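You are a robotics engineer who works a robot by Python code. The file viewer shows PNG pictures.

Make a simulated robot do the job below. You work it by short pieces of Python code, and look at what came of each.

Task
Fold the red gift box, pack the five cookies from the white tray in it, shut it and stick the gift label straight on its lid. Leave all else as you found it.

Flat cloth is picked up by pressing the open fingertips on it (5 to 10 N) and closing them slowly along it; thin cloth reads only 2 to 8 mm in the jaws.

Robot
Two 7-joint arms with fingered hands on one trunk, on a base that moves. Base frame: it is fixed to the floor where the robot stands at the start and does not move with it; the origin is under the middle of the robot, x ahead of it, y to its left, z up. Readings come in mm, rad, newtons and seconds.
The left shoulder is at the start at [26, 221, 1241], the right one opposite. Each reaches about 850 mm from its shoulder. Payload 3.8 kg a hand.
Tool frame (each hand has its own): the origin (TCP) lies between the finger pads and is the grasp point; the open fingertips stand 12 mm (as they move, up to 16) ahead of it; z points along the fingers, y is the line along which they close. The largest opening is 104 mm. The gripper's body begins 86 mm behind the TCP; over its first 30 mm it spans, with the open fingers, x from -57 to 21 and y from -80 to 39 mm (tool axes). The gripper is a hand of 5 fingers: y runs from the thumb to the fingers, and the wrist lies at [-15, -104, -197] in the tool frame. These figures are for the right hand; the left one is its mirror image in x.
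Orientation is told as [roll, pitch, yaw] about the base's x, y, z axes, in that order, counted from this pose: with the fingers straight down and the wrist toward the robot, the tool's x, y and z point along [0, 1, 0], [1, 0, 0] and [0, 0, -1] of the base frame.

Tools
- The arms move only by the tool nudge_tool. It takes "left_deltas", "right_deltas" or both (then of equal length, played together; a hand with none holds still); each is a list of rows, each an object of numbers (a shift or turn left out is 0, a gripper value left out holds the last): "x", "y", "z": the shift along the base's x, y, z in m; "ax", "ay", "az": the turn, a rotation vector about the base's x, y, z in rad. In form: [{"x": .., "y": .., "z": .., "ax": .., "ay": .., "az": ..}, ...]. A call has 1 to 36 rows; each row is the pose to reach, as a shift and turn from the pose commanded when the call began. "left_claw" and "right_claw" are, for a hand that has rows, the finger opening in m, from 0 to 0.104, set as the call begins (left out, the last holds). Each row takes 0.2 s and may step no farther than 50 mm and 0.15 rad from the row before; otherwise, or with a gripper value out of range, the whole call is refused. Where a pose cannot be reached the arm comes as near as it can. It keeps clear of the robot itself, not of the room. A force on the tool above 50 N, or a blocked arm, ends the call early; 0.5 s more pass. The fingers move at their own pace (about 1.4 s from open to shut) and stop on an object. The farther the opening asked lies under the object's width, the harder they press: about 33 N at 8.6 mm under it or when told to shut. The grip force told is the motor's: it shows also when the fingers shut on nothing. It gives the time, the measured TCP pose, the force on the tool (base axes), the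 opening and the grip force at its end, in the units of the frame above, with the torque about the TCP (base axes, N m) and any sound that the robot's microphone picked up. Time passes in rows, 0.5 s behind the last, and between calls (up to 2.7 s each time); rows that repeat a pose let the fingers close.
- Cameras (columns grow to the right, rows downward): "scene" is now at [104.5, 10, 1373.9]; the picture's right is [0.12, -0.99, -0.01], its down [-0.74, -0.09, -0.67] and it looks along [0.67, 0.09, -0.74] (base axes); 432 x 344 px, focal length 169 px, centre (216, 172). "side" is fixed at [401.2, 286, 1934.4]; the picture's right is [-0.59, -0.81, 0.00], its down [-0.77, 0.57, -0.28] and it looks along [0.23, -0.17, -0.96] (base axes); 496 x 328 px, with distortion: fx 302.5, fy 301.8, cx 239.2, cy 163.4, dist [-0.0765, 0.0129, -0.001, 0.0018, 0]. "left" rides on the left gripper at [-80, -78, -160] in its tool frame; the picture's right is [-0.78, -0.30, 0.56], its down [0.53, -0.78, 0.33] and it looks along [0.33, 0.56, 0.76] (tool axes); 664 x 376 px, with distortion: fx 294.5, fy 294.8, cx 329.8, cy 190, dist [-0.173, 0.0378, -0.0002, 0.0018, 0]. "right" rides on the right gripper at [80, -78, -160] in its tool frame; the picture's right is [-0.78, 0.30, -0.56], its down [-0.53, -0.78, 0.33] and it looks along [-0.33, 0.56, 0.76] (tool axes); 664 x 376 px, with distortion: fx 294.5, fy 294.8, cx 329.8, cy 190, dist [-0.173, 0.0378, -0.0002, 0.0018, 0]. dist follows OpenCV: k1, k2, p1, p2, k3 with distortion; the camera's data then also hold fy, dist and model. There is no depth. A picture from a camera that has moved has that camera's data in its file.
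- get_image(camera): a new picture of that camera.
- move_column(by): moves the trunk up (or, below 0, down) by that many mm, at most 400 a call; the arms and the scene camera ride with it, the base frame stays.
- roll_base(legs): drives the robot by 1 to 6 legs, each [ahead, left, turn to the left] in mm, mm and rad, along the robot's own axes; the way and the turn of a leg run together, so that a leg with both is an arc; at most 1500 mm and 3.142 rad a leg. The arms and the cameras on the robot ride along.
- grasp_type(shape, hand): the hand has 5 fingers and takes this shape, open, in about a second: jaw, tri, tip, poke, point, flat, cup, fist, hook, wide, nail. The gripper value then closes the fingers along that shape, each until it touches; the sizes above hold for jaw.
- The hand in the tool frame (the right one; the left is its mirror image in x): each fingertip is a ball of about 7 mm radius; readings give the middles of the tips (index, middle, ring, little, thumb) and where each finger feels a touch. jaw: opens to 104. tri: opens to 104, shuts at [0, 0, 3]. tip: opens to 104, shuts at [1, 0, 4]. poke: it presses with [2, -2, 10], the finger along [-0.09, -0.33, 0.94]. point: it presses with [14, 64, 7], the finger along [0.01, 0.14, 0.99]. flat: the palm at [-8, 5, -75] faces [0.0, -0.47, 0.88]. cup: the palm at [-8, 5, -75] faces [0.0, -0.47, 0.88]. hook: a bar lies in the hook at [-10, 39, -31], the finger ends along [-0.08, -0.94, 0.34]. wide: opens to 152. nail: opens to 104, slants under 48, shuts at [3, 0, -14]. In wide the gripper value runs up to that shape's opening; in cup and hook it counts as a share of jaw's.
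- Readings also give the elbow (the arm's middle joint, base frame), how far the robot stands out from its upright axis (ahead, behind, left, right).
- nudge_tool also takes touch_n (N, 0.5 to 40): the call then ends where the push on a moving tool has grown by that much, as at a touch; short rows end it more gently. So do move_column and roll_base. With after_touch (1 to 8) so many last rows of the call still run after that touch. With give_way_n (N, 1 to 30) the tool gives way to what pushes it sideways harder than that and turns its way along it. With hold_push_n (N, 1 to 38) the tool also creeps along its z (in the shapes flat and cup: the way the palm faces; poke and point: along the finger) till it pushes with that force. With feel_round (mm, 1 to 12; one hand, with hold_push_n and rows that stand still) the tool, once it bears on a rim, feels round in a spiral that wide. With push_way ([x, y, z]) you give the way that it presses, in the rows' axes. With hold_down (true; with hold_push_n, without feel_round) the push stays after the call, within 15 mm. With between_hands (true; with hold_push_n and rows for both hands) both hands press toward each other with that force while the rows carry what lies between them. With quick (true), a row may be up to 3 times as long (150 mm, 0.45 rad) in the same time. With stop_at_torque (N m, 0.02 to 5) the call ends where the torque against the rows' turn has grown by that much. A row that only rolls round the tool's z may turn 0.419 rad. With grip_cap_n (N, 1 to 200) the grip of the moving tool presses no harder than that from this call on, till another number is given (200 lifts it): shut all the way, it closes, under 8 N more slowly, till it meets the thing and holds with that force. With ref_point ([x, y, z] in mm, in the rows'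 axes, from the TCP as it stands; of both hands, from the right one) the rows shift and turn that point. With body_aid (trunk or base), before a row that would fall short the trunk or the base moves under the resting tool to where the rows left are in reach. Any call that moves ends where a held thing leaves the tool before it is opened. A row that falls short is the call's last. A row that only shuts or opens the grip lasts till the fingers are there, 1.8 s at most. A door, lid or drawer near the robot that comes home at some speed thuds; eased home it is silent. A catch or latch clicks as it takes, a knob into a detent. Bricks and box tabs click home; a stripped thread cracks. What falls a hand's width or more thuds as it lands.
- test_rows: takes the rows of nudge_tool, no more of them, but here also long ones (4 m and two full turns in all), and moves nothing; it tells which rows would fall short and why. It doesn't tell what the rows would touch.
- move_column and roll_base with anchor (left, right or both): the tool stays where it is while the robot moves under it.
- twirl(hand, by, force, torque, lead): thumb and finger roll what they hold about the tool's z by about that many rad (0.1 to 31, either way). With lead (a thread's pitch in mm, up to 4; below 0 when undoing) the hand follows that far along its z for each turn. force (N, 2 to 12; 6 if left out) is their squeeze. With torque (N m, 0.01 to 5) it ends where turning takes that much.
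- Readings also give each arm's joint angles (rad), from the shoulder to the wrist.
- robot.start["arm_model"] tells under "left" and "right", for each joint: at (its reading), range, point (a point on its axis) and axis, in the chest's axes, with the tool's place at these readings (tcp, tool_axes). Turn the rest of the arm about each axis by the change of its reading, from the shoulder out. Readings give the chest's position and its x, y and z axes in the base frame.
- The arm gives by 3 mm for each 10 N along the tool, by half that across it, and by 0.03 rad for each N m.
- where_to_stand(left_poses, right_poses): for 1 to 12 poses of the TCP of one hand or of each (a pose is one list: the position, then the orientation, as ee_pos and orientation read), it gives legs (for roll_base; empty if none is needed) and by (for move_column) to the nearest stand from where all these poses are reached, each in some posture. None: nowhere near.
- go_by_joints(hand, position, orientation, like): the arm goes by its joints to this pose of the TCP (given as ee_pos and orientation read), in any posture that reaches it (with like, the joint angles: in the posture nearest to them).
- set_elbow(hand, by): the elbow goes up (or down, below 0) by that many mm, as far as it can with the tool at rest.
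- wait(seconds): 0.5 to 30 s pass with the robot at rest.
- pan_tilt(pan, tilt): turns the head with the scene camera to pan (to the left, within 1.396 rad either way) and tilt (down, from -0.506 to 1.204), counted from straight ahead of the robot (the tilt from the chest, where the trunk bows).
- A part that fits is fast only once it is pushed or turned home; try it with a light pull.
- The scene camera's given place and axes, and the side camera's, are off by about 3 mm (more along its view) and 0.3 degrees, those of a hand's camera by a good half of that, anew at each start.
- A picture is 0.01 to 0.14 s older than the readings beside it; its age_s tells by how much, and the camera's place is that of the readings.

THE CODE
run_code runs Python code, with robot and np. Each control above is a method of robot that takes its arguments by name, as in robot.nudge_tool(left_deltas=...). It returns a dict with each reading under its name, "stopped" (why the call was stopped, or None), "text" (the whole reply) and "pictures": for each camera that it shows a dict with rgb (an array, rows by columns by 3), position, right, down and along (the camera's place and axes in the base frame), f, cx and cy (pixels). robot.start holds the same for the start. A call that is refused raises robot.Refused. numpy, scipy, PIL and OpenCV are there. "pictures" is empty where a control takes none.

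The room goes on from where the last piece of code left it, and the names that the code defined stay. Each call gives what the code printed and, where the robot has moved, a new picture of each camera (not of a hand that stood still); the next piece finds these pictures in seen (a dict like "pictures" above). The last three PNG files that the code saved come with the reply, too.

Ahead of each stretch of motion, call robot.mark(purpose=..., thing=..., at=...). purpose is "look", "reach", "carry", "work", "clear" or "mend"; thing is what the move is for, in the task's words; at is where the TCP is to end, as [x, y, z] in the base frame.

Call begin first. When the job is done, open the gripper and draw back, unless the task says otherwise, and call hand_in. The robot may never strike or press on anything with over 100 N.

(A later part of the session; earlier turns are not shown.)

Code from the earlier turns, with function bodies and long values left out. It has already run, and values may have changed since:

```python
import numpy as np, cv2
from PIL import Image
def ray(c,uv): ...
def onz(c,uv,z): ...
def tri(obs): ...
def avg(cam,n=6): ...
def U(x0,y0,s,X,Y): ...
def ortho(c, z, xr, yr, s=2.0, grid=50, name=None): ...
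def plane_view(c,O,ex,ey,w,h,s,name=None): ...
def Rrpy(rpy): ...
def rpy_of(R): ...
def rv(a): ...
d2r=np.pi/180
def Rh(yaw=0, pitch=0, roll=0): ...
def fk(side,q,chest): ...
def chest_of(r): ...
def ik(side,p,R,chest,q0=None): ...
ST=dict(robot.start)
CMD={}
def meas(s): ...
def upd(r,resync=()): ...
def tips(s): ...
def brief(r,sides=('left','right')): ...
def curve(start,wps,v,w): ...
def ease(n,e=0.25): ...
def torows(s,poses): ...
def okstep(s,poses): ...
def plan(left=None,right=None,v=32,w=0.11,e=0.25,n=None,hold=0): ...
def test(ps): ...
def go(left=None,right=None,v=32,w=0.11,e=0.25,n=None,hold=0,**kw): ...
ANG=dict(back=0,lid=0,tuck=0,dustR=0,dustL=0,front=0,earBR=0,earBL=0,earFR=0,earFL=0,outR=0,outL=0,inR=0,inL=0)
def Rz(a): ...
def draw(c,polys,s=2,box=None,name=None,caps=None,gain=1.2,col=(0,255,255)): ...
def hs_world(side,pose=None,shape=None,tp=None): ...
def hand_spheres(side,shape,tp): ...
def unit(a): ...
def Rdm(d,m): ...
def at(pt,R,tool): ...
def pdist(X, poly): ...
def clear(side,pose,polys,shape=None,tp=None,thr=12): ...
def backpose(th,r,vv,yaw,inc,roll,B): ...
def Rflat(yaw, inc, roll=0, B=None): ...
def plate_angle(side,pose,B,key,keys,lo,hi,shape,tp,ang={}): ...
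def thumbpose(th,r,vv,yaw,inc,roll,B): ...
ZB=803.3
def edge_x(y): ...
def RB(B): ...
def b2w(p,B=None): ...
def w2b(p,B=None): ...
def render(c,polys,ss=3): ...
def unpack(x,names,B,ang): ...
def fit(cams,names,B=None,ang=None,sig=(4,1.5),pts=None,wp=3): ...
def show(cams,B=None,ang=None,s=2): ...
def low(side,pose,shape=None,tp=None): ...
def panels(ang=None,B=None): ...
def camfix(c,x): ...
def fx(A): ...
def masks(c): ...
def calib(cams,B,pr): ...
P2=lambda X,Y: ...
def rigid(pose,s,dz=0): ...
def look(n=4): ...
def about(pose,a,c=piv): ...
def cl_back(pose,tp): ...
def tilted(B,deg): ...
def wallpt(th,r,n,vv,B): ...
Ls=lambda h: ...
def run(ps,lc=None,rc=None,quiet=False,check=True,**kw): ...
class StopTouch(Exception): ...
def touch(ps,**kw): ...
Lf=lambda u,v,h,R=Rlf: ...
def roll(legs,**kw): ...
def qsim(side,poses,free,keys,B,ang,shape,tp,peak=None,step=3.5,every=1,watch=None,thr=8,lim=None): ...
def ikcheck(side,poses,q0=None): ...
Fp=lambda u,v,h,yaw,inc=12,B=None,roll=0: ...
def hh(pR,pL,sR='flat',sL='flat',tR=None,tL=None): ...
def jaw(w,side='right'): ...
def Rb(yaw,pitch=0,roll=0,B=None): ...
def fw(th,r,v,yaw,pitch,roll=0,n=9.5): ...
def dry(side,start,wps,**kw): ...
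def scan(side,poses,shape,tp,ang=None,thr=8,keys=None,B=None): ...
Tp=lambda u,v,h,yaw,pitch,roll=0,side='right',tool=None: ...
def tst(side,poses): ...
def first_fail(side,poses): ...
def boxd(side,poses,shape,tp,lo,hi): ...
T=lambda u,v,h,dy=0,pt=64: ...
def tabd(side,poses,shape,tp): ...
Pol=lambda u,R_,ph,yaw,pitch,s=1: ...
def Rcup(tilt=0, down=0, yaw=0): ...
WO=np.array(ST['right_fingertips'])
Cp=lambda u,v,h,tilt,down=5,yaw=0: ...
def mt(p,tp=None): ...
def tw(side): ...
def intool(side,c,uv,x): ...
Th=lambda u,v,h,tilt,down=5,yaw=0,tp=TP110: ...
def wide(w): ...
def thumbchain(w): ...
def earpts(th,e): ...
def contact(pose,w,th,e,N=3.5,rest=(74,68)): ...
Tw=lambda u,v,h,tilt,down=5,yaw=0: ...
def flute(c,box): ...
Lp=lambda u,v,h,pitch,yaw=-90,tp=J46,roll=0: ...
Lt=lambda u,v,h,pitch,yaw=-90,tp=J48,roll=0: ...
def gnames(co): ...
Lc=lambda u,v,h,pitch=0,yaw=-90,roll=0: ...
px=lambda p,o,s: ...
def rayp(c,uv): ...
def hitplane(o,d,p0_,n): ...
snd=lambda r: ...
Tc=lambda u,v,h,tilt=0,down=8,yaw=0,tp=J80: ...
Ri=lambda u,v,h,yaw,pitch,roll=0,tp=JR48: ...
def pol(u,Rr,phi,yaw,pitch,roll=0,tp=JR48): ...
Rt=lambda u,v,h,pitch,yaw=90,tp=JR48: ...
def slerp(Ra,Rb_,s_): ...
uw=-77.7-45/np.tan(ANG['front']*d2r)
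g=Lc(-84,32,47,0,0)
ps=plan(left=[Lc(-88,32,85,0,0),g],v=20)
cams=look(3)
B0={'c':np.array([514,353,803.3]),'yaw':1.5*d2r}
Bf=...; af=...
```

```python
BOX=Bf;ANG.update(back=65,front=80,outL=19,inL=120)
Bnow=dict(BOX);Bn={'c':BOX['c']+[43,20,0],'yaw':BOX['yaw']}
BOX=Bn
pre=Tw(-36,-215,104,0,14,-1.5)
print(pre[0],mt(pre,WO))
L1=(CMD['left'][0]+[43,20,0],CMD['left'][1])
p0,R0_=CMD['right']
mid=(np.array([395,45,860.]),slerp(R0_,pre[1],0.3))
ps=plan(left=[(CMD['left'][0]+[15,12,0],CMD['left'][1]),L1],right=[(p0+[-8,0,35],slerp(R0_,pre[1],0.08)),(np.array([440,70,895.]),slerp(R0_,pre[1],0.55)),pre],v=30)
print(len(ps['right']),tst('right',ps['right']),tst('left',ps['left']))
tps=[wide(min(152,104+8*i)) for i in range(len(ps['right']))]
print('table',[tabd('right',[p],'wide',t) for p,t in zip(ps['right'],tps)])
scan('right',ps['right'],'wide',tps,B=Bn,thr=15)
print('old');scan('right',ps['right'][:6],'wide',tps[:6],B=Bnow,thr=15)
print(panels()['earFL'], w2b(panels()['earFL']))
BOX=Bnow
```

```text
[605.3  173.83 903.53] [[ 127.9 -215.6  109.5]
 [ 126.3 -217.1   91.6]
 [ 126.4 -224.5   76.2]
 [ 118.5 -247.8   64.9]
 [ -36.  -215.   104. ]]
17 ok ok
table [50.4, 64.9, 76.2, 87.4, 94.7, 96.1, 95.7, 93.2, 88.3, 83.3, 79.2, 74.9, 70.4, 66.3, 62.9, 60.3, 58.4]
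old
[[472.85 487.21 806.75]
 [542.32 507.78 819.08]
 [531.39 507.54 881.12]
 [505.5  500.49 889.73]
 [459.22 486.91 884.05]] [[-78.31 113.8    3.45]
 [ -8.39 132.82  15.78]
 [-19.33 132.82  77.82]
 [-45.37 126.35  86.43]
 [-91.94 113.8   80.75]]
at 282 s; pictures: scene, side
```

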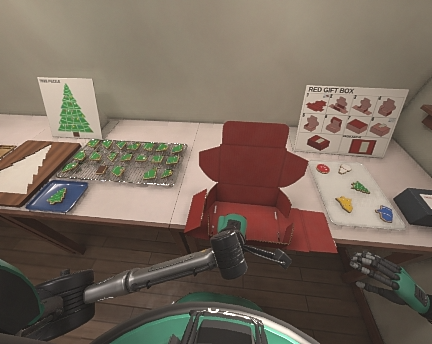

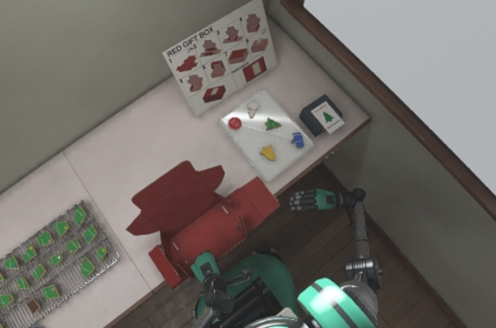

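```python
robot.mark(purpose='carry',thing='red gift box',at=L1[0].round().tolist())
r=run(ps,rc=152)
cams=look(3)
Bf,af=fit([cams['left'],cams['right'],cams['side'],cams['scene']],['x','y','yaw','front','back','outL','inL'],B=Bn,sig=(4,2,1.2))
show(cams,Bf,af)
```

```text
t 285.6 stopped: None
  left pos [474.  405.2 851.7] rpy [-0.005, 0.007, -0.081] F [-1.7, -0.7, 4.0] M [-0.01, 0.0, -0.07] w 0.1 g 17.9 cmd-meas [-0.63 -1.48 -1.4 ]
  right pos [606.  175.9 902.8] rpy [1.329, 0.001, 0.001] F [-0.3, -0.2, 0.0] M [0.02, -0.04, -0.03] w 151.4 g 0.1 cmd-meas [-0.7  -2.07  0.73]
   | left_touch: [[-8.2, -0.8, 3.5], [11.4, -3.1, 4.4], [26.3, -6.1, -0.1], -, [-0.2, -3.9, 2.5]]
   | left joints allow a turn about the tool's z of: [4.363, -1.047]
   | right joints allow a turn about the tool's z of: [2.618, -1.047]
{'x': 549.2, 'y': 376.6, 'yaw': 4.6, 'front': 84.1, 'back': 61.4, 'outL': 26.5, 'inL': 117.9}
at 286 s; pictures: scene, right, left, side, left_o.png, right_o.png, fixed_o.png
```

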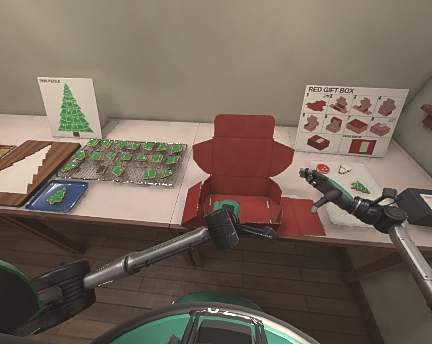

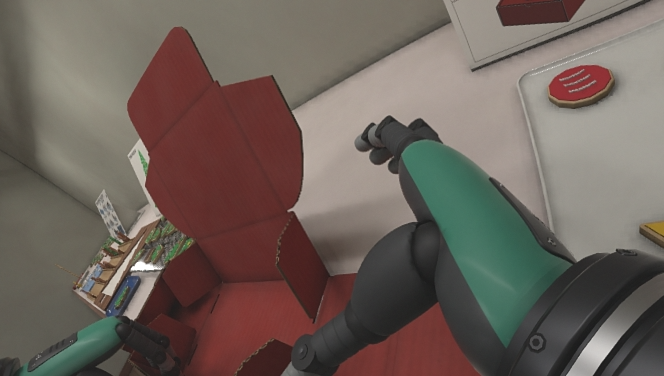

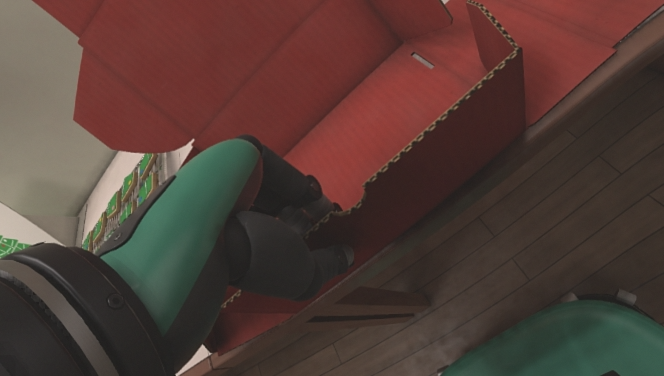

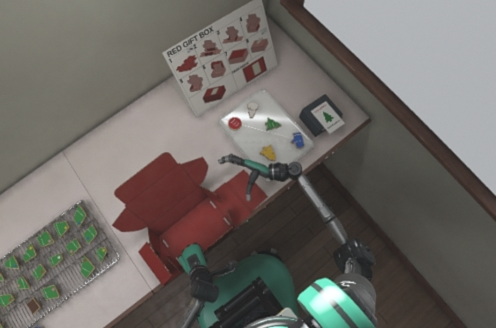

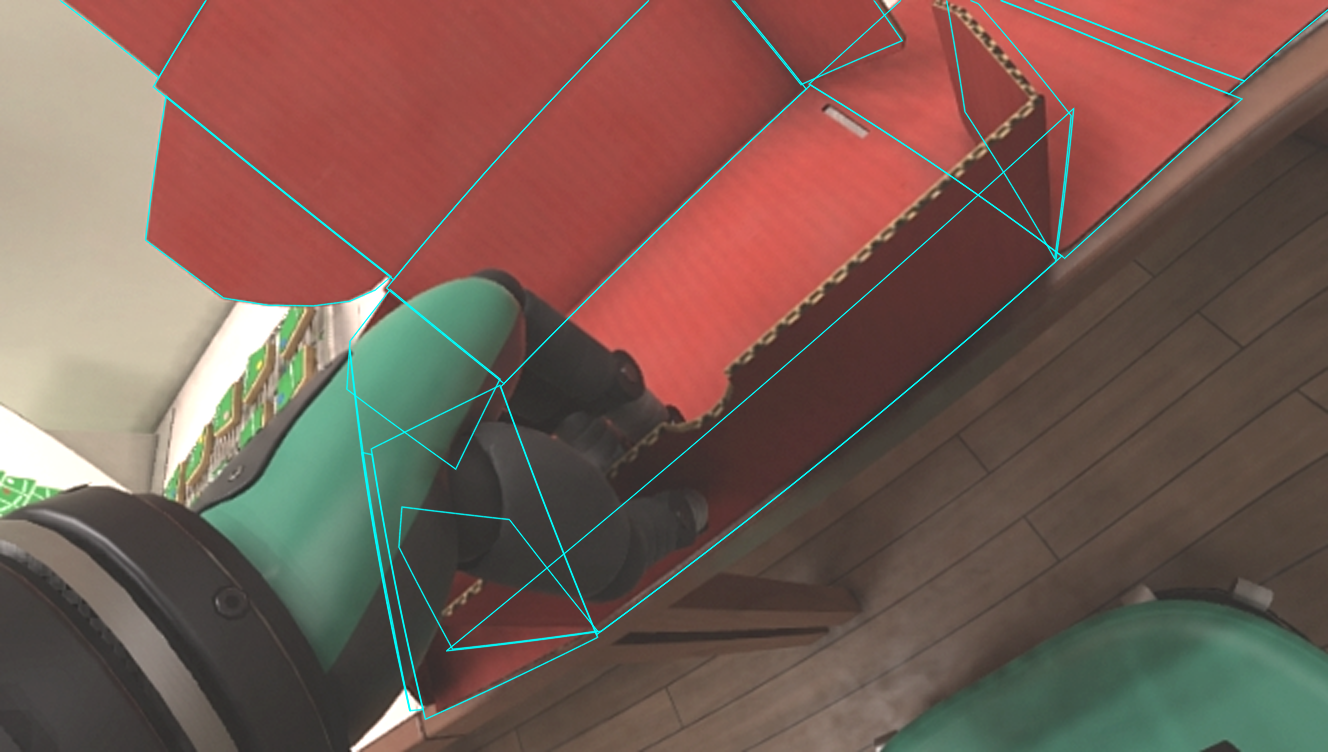

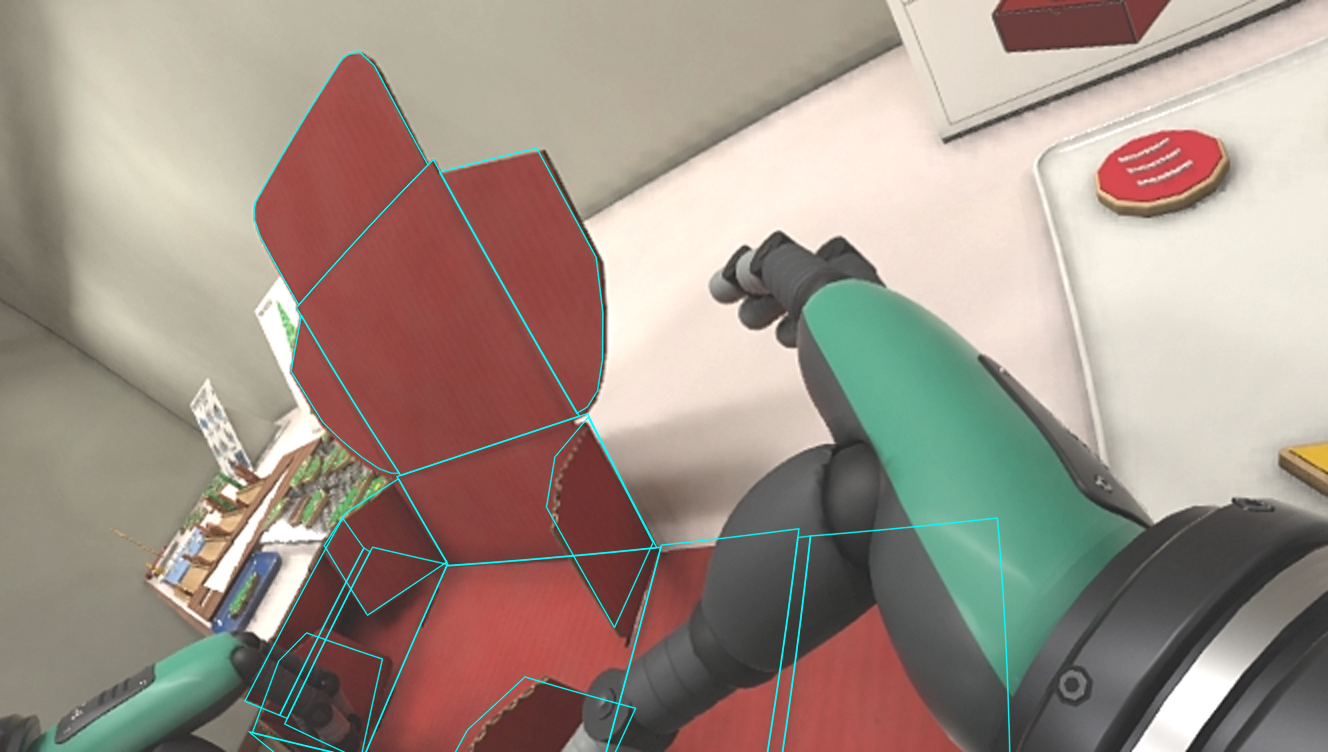

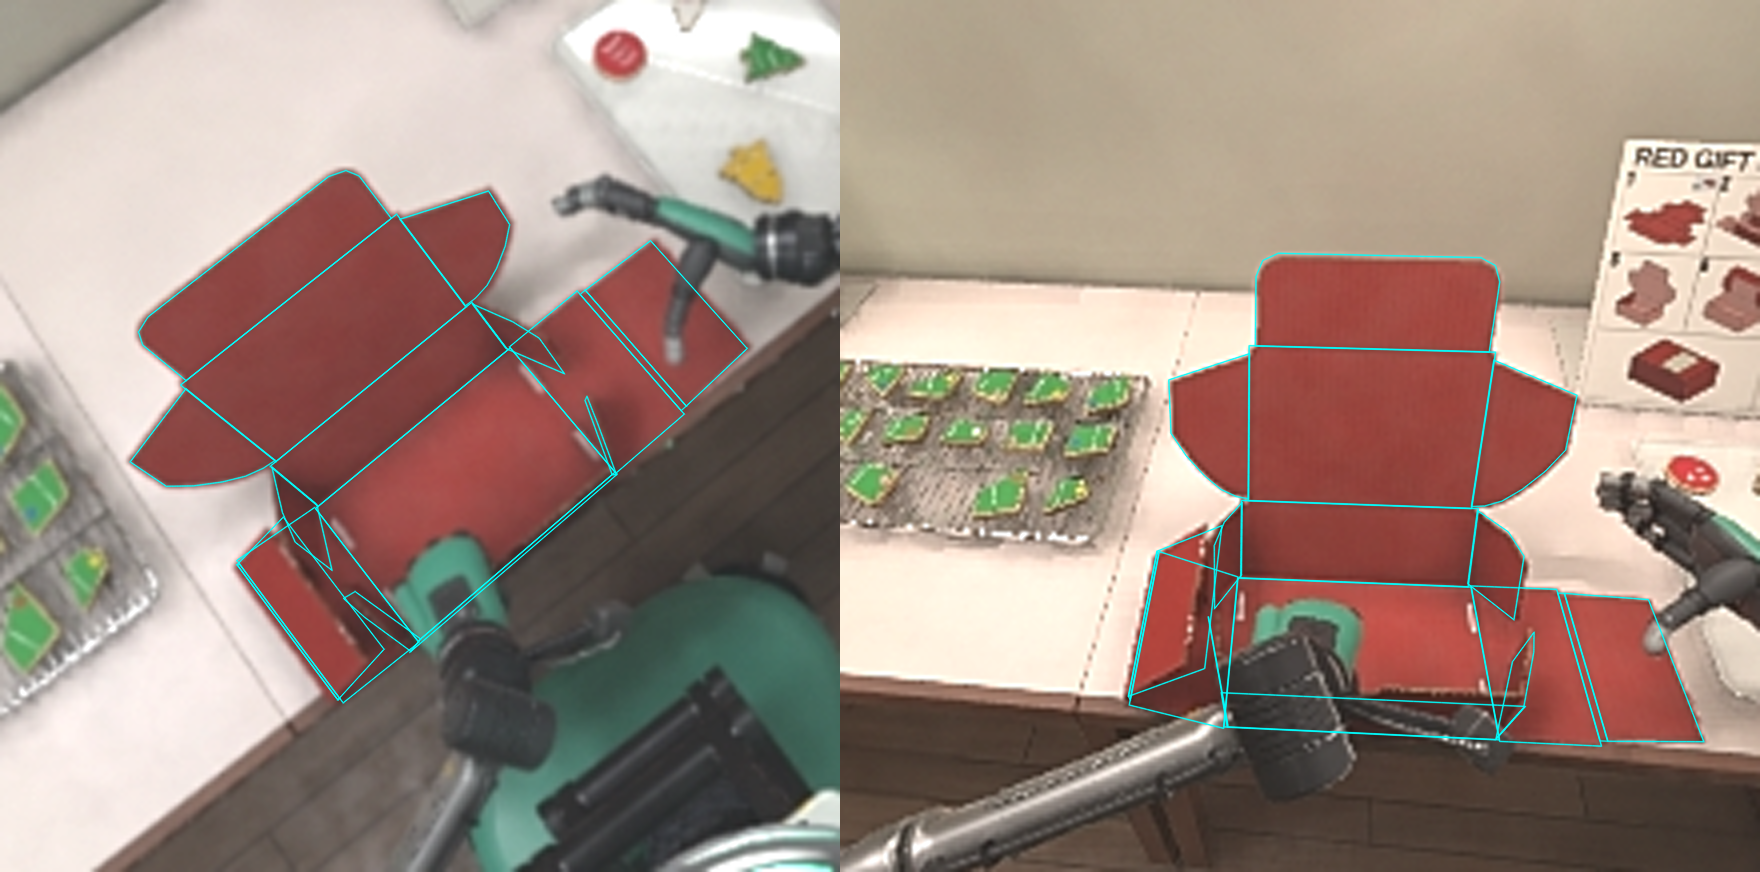

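```python
BOX=Bf;ANG.update(back=61.4,outL=25,inL=118)
cl,cr=cams['left'],cams['right']
# front wall top right corner
def onv(c,uv,v):
    o,d=rayp(c,uv);ob=w2b(o);db=d@RB(BOX);return ob+db*(v-ob[1])/db[1]
def onu(c,uv,u):
    o,d=rayp(c,uv);ob=w2b(o);db=d@RB(BOX);return ob+db*(u-ob[0])/db[0]
print('corner',onv(cl,px((1040,97),(0,0),2),-114), 'base corner',w2b(onz(cl,[px((1056,258),(0,0),2)],ZB)))
ANG['front']=91
W=[Tw(-30,-160,102,0,14,-1.5),Tw(-30,-112,96,0,14,-1.5),Tw(-42,-101,94,0,14,-1.5),Tw(-66,-101,91,0,14,-1.5),Tw(-76,-101,87,0,14,-1.5)]
ps=plan(right=W,v=18)
print(len(ps['right']),tst('right',ps['right']))
o,rest=qsim('right',ps['right'],['back'],['back','lid','dustR'],BOX,{},'wide',WO,thr=7)
print(hh(ps['right'][-1],meas('left'),'wide','jaw',WO,ST['left_fingertips']))
```

```text
corner [ -76.43 -114.     82.  ] base corner [[ -76.74 -115.67    0.  ]]
11 ok
0 {'back': 61} {} low 58
1 {'back': 61} {} low 58
2 {'back': 61} {} low 58
3 {'back': 61} {'dustR': (4, 9)} low 57
4 {'back': 64} {'dustR': (1, 7)} low 56
5 {'back': 70} {'dustR': (1, 3)} low 53
6 {'back': 70} {'dustR': (-6, 2)} low 51
7 {'back': 76} {'dustR': (-6, 2)} low 49
8 {'back': 84} {'dustR': (-6, 2)} low 47
9 {'back': 91} {'back': (5, 22), 'earBR': (5, 22), 'lid': (7, 7), 'dustR': (-6, 2), 'front': (2, 69), 'earFR': (5, 67)} low 45
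10 {'back': 95} {'back': (3, 38), 'earBR': (3, 38), 'lid': (6, 7), 'dustR': (-6, 2), 'front': (-4, 69), 'earFR': (1, 67)} low 41
(104, 69, 10)
at 286 s; pictures: scene, side
```

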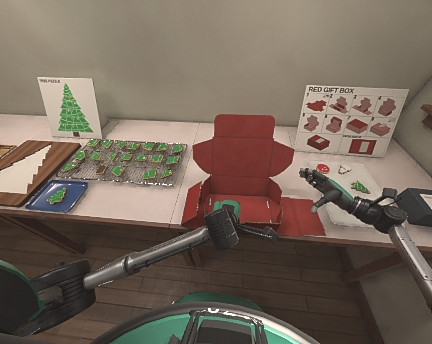

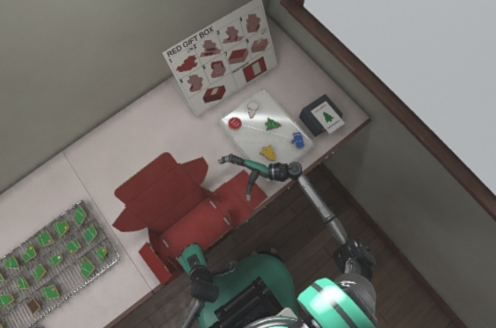

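```python
for t0,t1,dn in[(9,3,14),(11,4,14),(11,4,10)]:
    W=[Tw(-33,-160,101,t0-2,dn,-1.5),Tw(-33,-112,96,t0,dn,-1.5),Tw(-43,-101,94,t0,dn,-1.5),Tw(-66,-101,92,(t0+t1)/2,dn,-1.5),Tw(-76.5,-101,88,t1,dn,-1.5)]
    ps=plan(right=W,v=18)
    print(t0,t1,dn,len(ps['right']),tst('right',ps['right']))
    o,rest=qsim('right',ps['right'],['back'],['back','lid'],BOX,{},'wide',WO,thr=7)
    print(mt(W[-1],WO))
```

```text
9 3 14 11 ok
0 {'back': 61} {} low 56
1 {'back': 61} {} low 52
2 {'back': 61} {} low 46
3 {'back': 61} {} low 40
4 {'back': 61} {} low 36
5 {'back': 61} {'dustR': (4, 7)} low 32
6 {'back': 61} {'dustR': (-2, 7)} low 29
7 {'back': 68} {'back': (1, 8), 'earBR': (2, 8), 'lid': (4, 8), 'dustR': (-4, 6)} low 26
8 {'back': 79} {'back': (1, 7), 'earBR': (1, 8), 'lid': (3, 8), 'dustR': (-4, 5)} low 29
9 {'back': 88} {'back': (1, 23), 'earBR': (1, 23), 'lid': (3, 8), 'dustR': (-4, 5), 'front': (2, 69), 'earFR': (5, 67)} low 33
10 {'back': 94} {'back': (1, 38), 'earBR': (1, 23), 'lid': (4, 8), 'dustR': (-4, 3), 'front': (-3, 69), 'earFR': (1, 67)} low 35
[[  87.5 -103.6   85.1]
 [  84.9 -105.1   67.4]
 [  84.1 -112.6   51.9]
 [  75.4 -135.7   41.1]
 [ -76.5 -101.    88. ]]
11 4 14 11 ok
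0 {'back': 61} {} low 55
1 {'back': 61} {} low 50
2 {'back': 61} {} low 43
3 {'back': 61} {} low 36
4 {'back': 61} {} low 31
5 {'back': 61} {} low 27
6 {'back': 61} {'dustR': (2, 7)} low 24
7 {'back': 67} {'back': (1, 8), 'earBR': (1, 8), 'lid': (5, 8), 'dustR': (0, 6)} low 21
8 {'back': 78} {'back': (1, 8), 'earBR': (1, 8), 'lid': (4, 8), 'dustR': (0, 5)} low 25
9 {'back': 88} {'back': (1, 23), 'earBR': (1, 23), 'lid': (4, 8), 'dustR': (-2, 5), 'front': (3, 69), 'earFR': (5, 67)} low 29
10 {'back': 94} {'back': (1, 38), 'earBR': (1, 23), 'lid': (4, 8), 'dustR': (-3, 3), 'front': (-3, 69), 'earFR': (1, 67)} low 33
[[  87.4 -104.3   82.4]
 [  84.5 -105.8   64.6]
 [  83.5 -113.2   49.2]
 [  74.4 -136.3   38.5]
 [ -76.5 -101.    88. ]]
11 4 10 11 ok
0 {'back': 61} {} low 55
1 {'back': 61} {} low 49
2 {'back': 61} {} low 42
3 {'back': 61} {} low 34
4 {'back': 61} {} low 29
5 {'back': 61} {} low 25
6 {'back': 61} {'back': (7, 9), 'dustR': (2, 7)} low 22
7 {'back': 67} {'back': (1, 8), 'earBR': (1, 8), 'lid': (4, 8), 'dustR': (1, 6)} low 19
8 {'back': 79} {'back': (1, 7), 'earBR': (1, 8), 'lid': (4, 8), 'dustR': (2, 6), 'earFR': (6, 66)} low 23
9 {'back': 89} {'back': (1, 38), 'earBR': (1, 38), 'lid': (5, 8), 'dustR': (0, 5), 'front': (3, 69), 'earFR': (4, 67)} low 27
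10 {'back': 96} {'back': (1, 38), 'earBR': (1, 38), 'dustR': (-3, 2), 'front': (-3, 69), 'earFR': (0, 67)} low 31
[[  87.4 -103.9   82.4]
 [  84.6 -104.2   64.7]
 [  83.5 -110.5   48.7]
 [  74.5 -132.7   36.4]
 [ -76.5 -101.    88. ]]
at 286 s; pictures: scene, side
```

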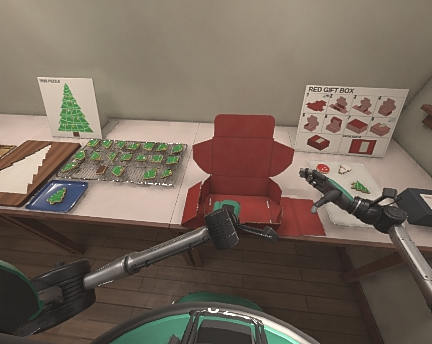

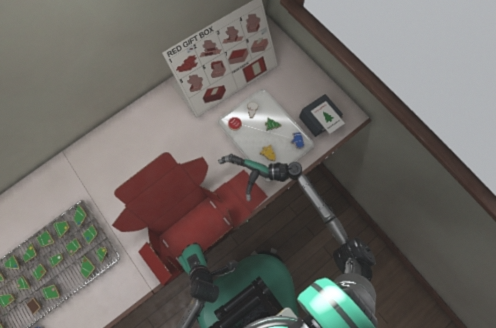

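```python
W=[Tw(-33,-160,101,8,13,-1.5),Tw(-33,-112,96,10,13,-1.5),Tw(-43,-101,94,10,13,-1.5),Tw(-62,-101,93,7,13,-1.5),Tw(-75,-101,91,3.5,13.5,-1.5)]
pr=plan(right=W,v=15)['right']
pl0=CMD['left'];pl=[(pl0[0]+[0,0,-2.6*min(1,(i+1)/4)],pl0[1]) for i in range(len(pr))]
robot.mark(purpose='work',thing='red gift box (hold back and front walls upright)',at=W[-1][0].round().tolist())
r=run({'left':pl,'right':pr},lc=0,grip_cap_n=28)
print(tw('right'),mt(meas('right'),ST['right_fingertips']))
cams=look(3)
Bf,af=fit([cams['left'],cams['right'],cams['side'],cams['scene']],['x','y','yaw','back','lid','dustR'],ang={'back':86},sig=(4,2,1.2))
show(cams,Bf,af)
```

```text
t 288.7 stopped: None
  left pos [473.8 404.2 851.4] rpy [-0.005, 0.002, -0.08] F [-2.3, 1.0, 8.2] M [-0.03, -0.04, 0.01] w 0.1 g 27.8 cmd-meas [-0.43 -0.48 -3.7 ]
  right pos [564.7 287.  883.8] rpy [1.334, 0.064, 0.039] F [1.9, -1.3, 0.3] M [0.04, 0.08, -0.04] w 151.5 g 0.0 cmd-meas [-0.37  0.9   1.94]
   | left_touch: [[-7.9, 0.6, 3.5], [9.3, -2.4, 3.6], [26.3, -5.0, -0.8], -, [-0.5, -3.6, 1.4]]
   | right_touch: [[11.6, 67.6, -38.5], -, -, -, -]
   | left joints allow a turn about the tool's z of: [4.363, -1.047]
   | right joints allow a turn about the tool's z of: [2.967, -1.745]
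[[75.5, -128.0, 96.4], None, None, None, None] [[  91.7 -107.1   84.8]
 [  90.1 -109.6   68. ]
 [  89.4 -117.7   52.8]
 [  80.7 -140.    41. ]
 [ -75.8 -101.6   89.2]]
{'x': 552.7, 'y': 379.5, 'yaw': 5.7, 'back': 87.1, 'lid': 3.2, 'dustR': 14.6}
at 289 s; pictures: scene, right, side, left_o.png, right_o.png, fixed_o.png
```

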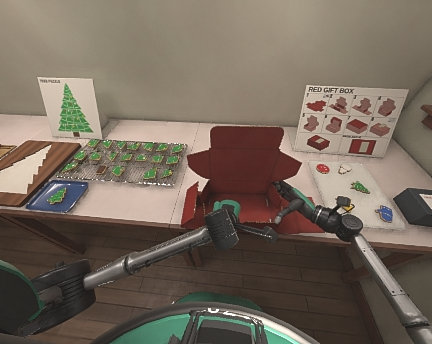

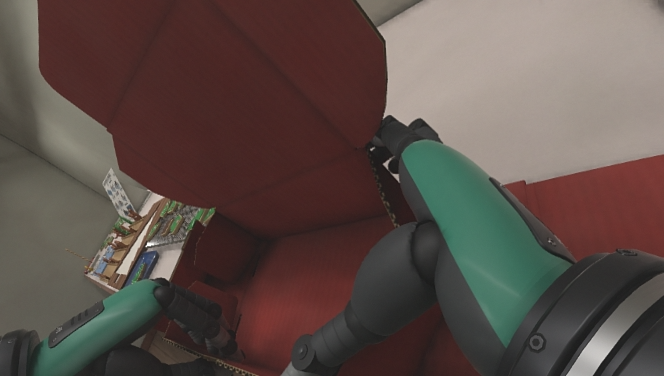

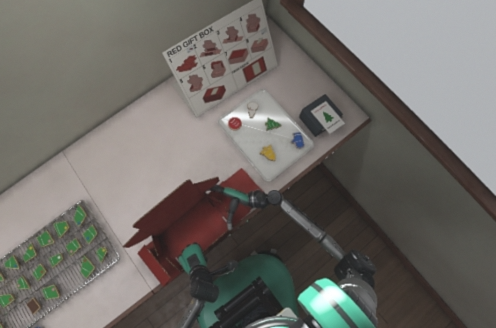

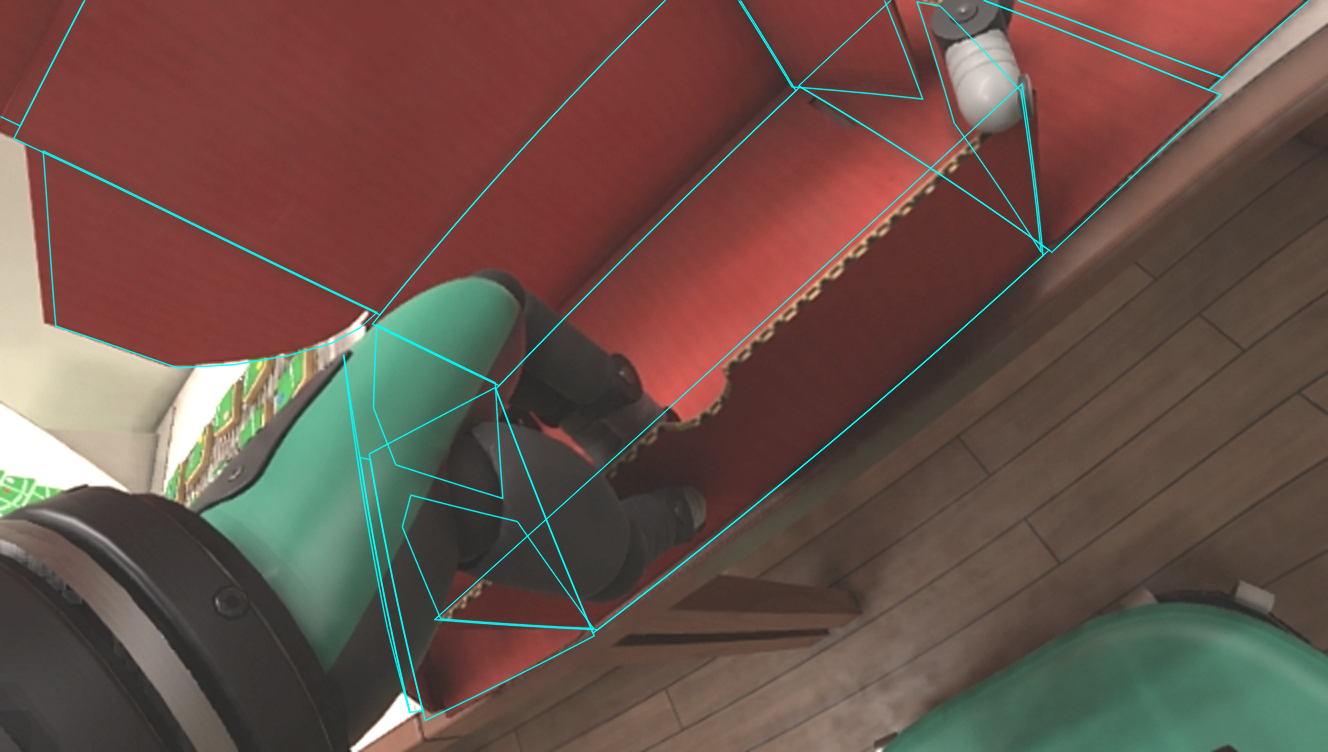

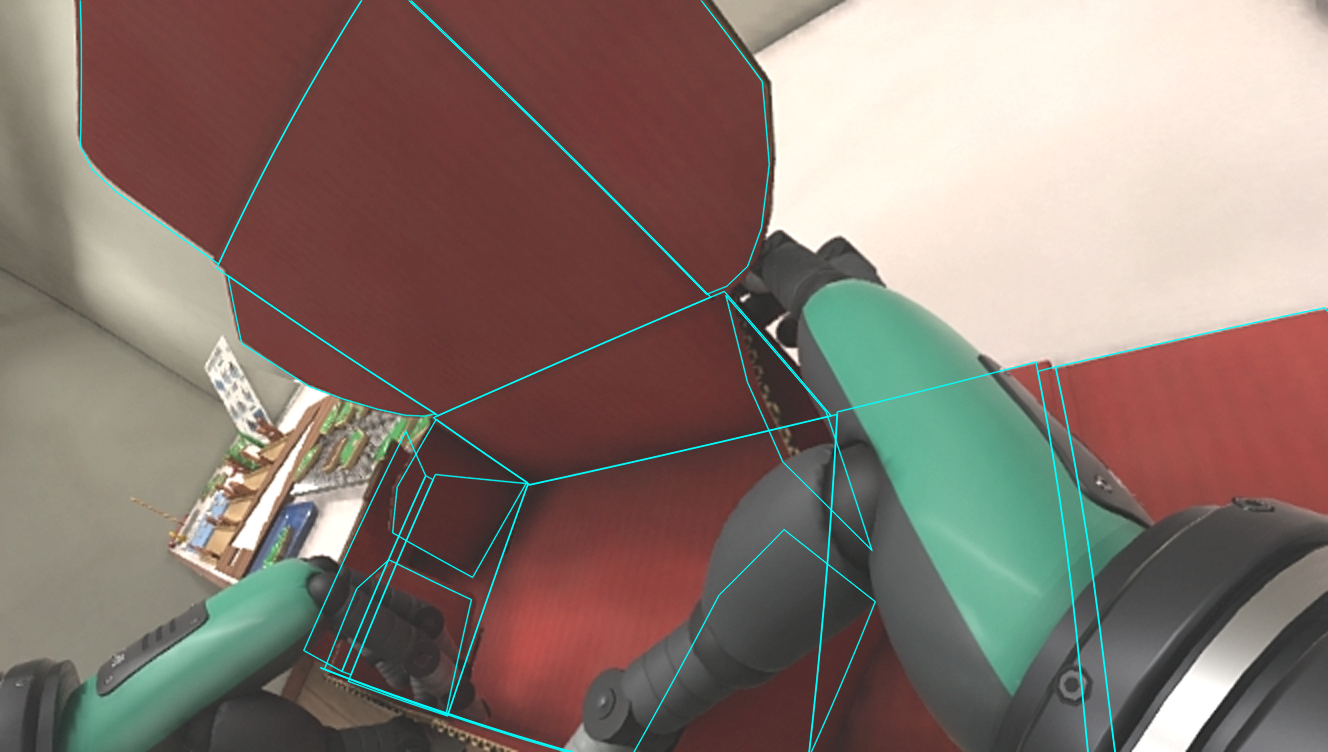

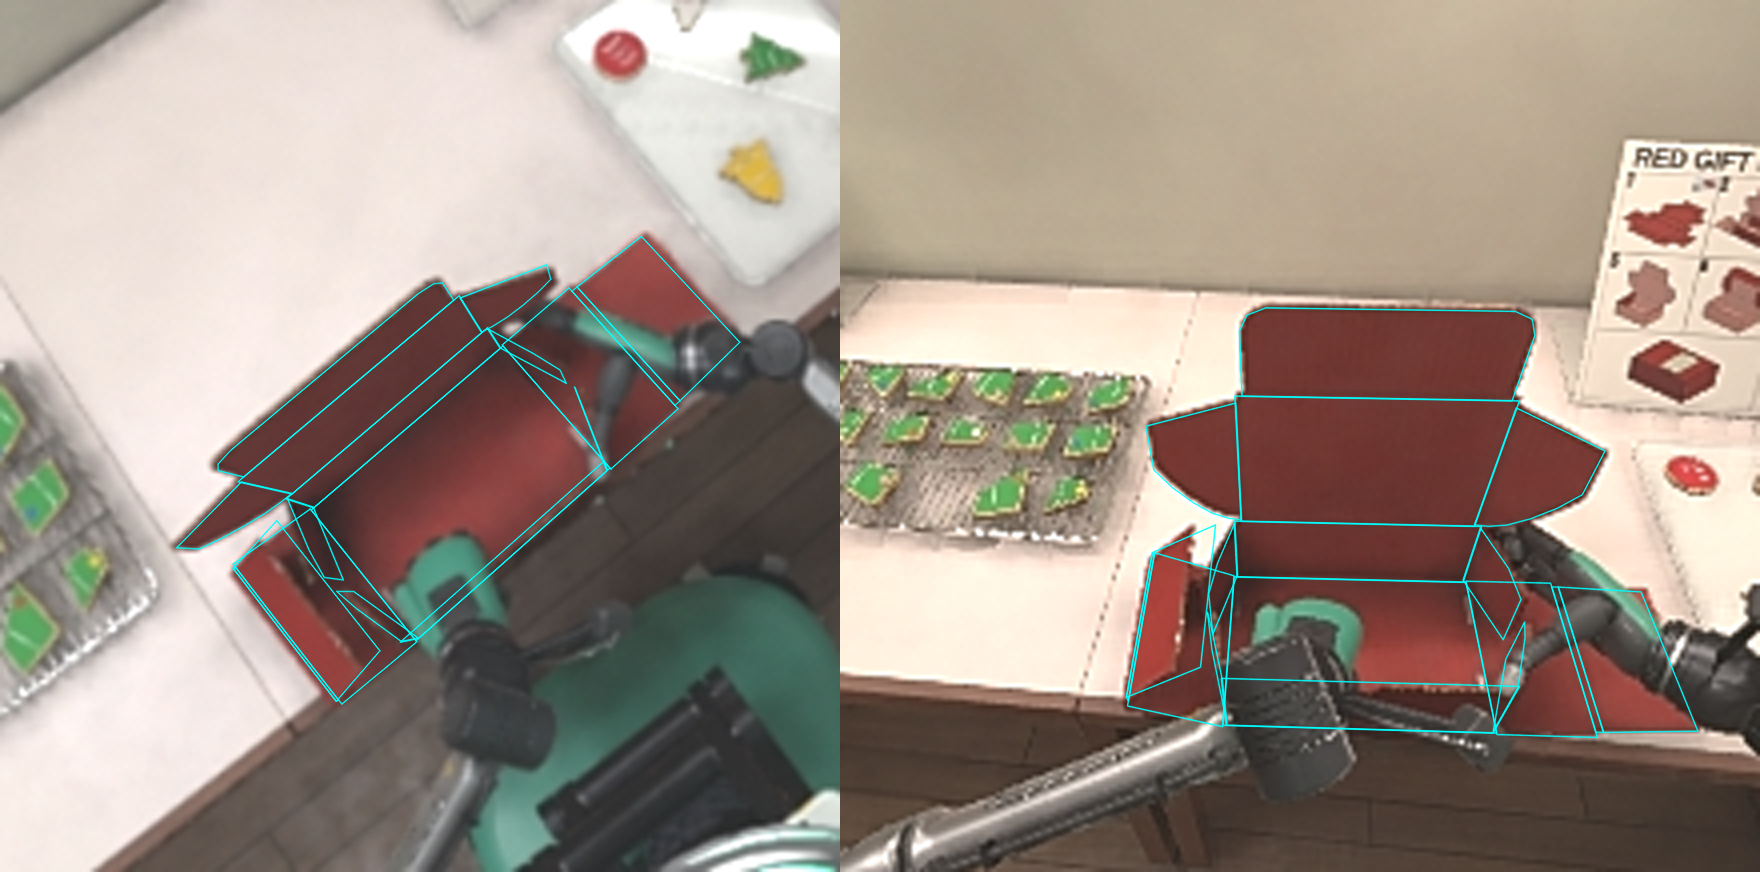

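```python
ANG.update(back=87,lid=3,dustR=14)
g=Tw(-76.5,-101,83.0,3.5,13.5,-1.5)
r=run(plan(right=[g],v=3.5,hold=1))
print(tw('right'),mt(meas('right'),ST['right_fingertips']),ST['left_ft_force'])
cams=look(3)
show(cams)
```

```text
t 290.1 stopped: None
  right pos [564.8 287.8 878.8] rpy [1.336, 0.068, 0.04] F [1.5, -1.8, 3.4] M [-0.04, 0.29, -0.05] w 151.5 g 0.1 cmd-meas [-1.97 -0.02 -1.06]
   | left_touch: [[-6.2, 1.2, 3.3], [8.7, -2.1, 3.9], [25.7, -4.9, -1.2], -, [-0.8, -4.0, 2.6]]
   | right_touch: [[7.1, 74.6, -21.1], -, -, -, [-3.9, -81.6, -15.3]]
   | right joints allow a turn about the tool's z of: [2.967, -1.571]
[[82.8, -111.6, 82.2], None, None, None, [-73.6, -102.2, 80.8]] [[  90.8 -105.9   80.1]
 [  90.3 -108.7   62.6]
 [  89.5 -116.8   47.5]
 [  80.8 -139.    35.6]
 [ -75.7 -100.7   86.5]] [-0.4, 0.0, 6.9]
at 290 s; pictures: scene, right, side, left_o.png, right_o.png, fixed_o.png
```

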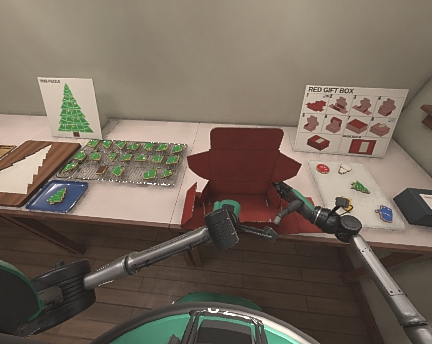

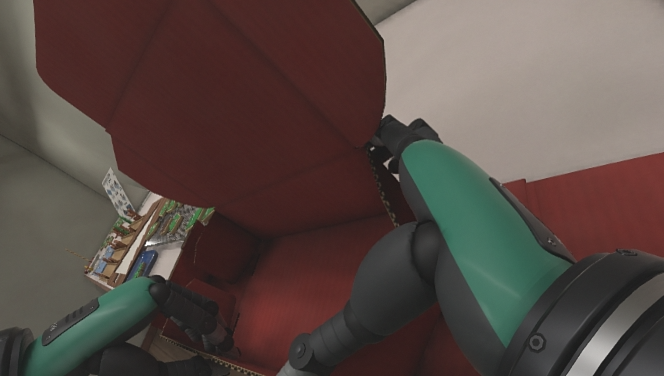

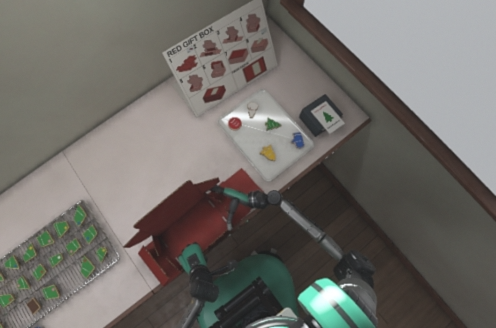

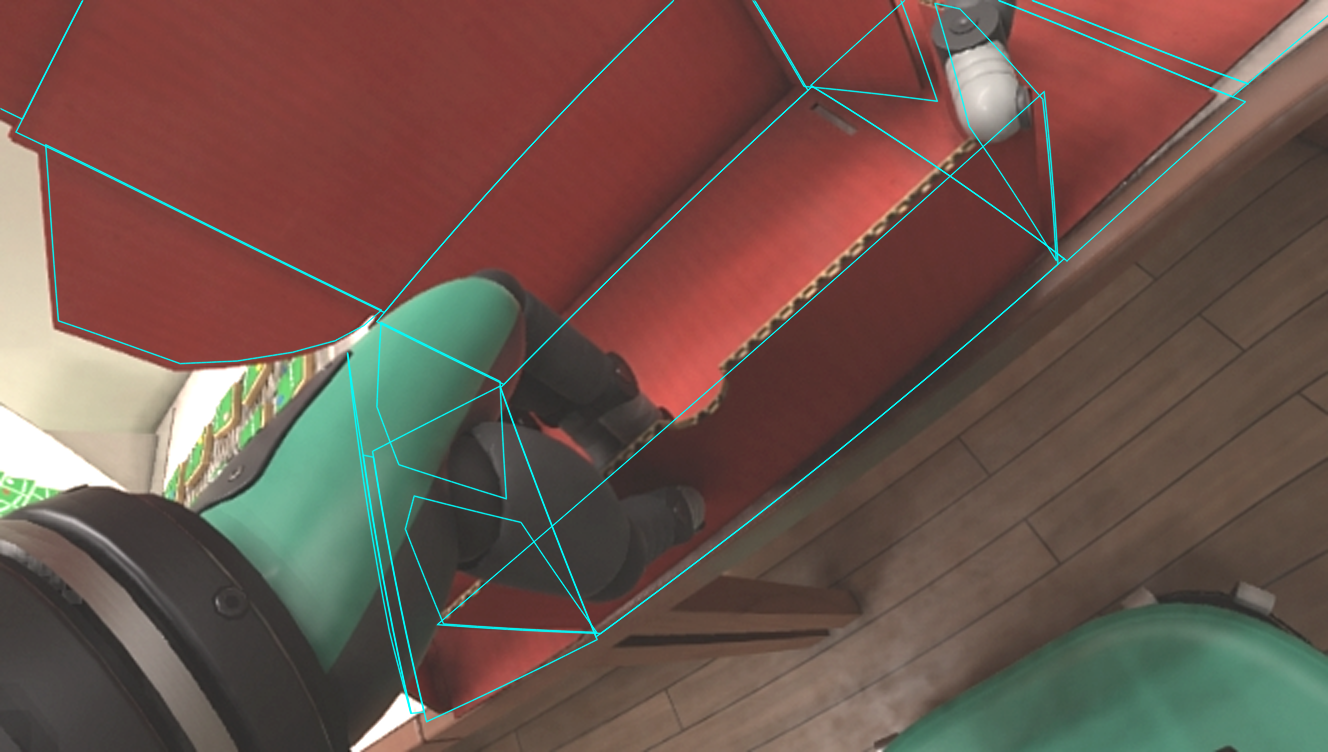

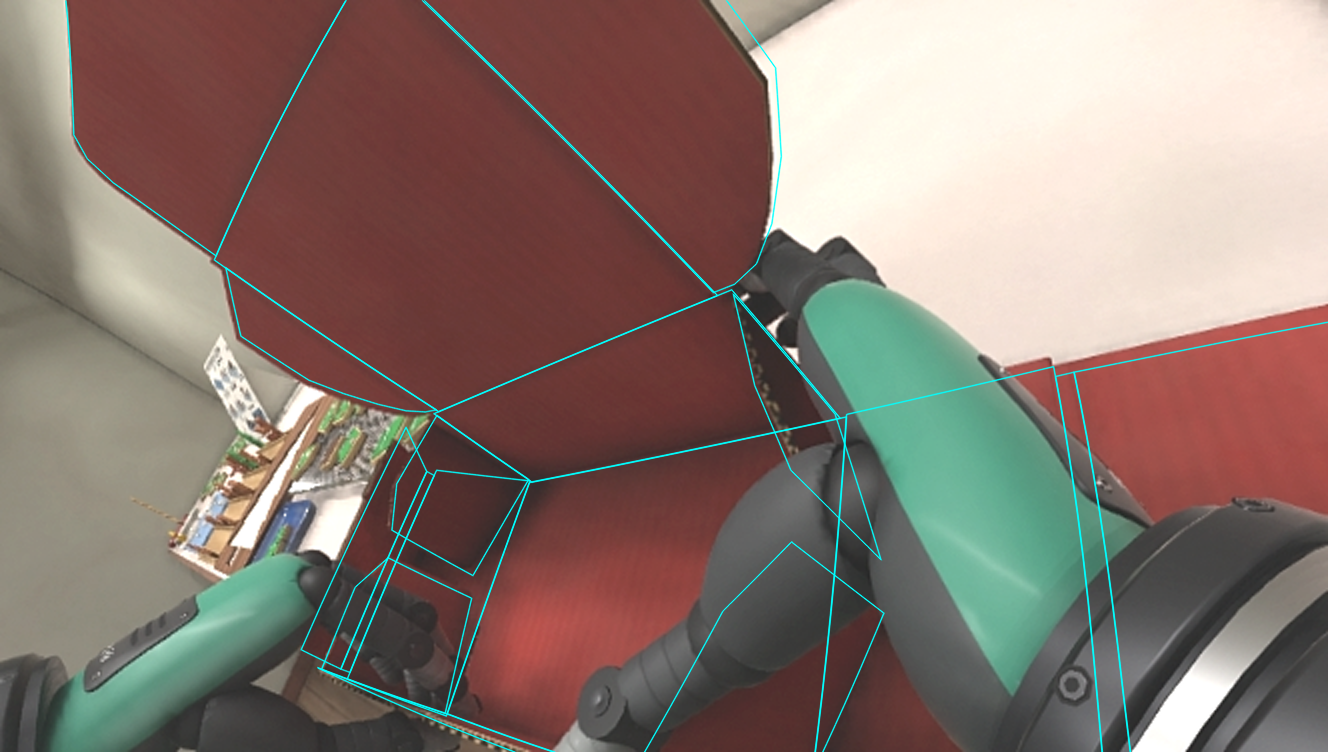

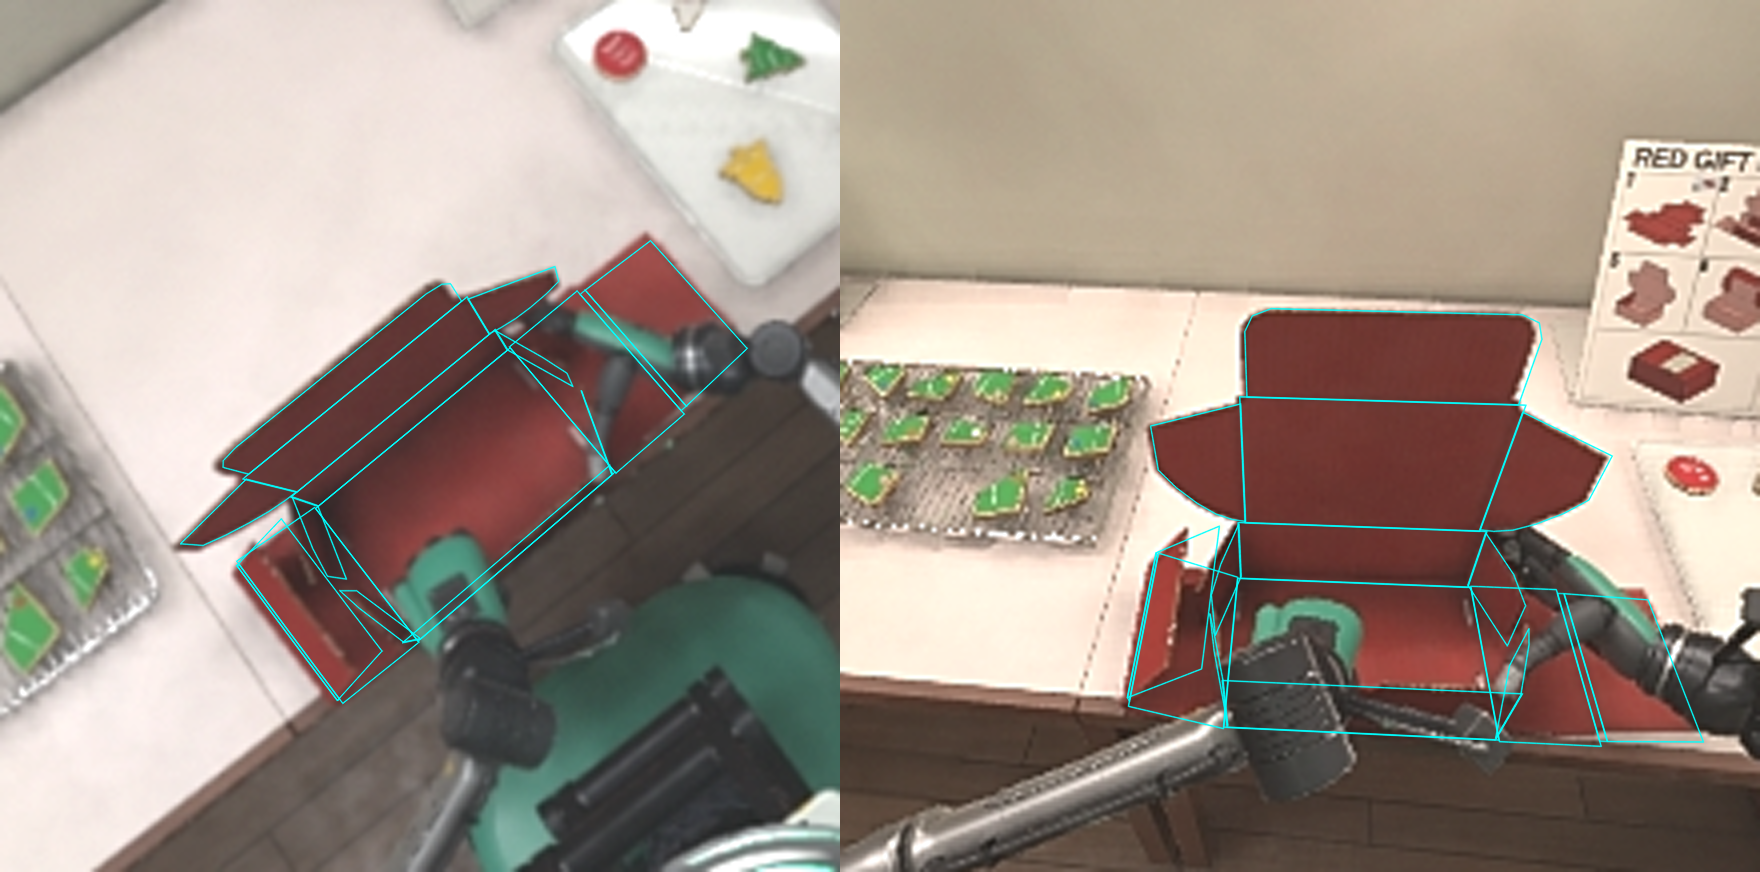

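```python
Bf,af=fit([cams['left'],cams['right'],cams['side'],cams['scene']],['x','y','yaw','back','lid','dustR','outL','inL'],B=Bf,ang={'inL':97,'dustR':18},sig=(2,1.2))
BOX=Bf;ANG.update(af)
print('corner',onv(cams['left'],px((975,143),(0,0),2),-92),tw('right'),tw('left'))
ims=[draw(cams['side'],panels(),8,box=(125,225,200,300),gain=1.6),draw(cams['scene'],panels(),8,box=(170,165,245,240),gain=1.5)]
raw=[draw(cams['side'],{},8,box=(125,225,200,300),gain=1.6),draw(cams['scene'],{},8,box=(170,165,245,240),gain=1.5)]
Image.fromarray(np.concatenate([np.concatenate(ims,1),np.concatenate(raw,1)],0)).save('a.png')
print(w2b(panels()['inL']),w2b(panels()['outL']))
```

```text
{'x': 555.4, 'y': 380.6, 'yaw': 4.8, 'back': 92.2, 'lid': -2.5, 'dustR': 15.3, 'outL': 2.6, 'inL': 115.9}
corner [-87.31 -92.    93.51] [[76.0, -115.3, 82.2], None, None, None, [-80.4, -105.5, 80.8]] [[-79.3, 24.4, 45.2], [-80.1, 39.7, 44.6], [-80.1, 56.9, 49.6], None, [-83.5, 30.6, 45.9]]
[[ 74.5  205.61   9.46]
 [ 71.   167.    80.66]
 [-71.   167.    80.66]
 [-74.5  205.61   9.46]] [[ 79.   117.5    0.  ]
 [ 79.   202.41   3.8 ]
 [-79.   202.41   3.8 ]
 [-79.   117.5    0.  ]]
at 290 s; pictures: a.png
```

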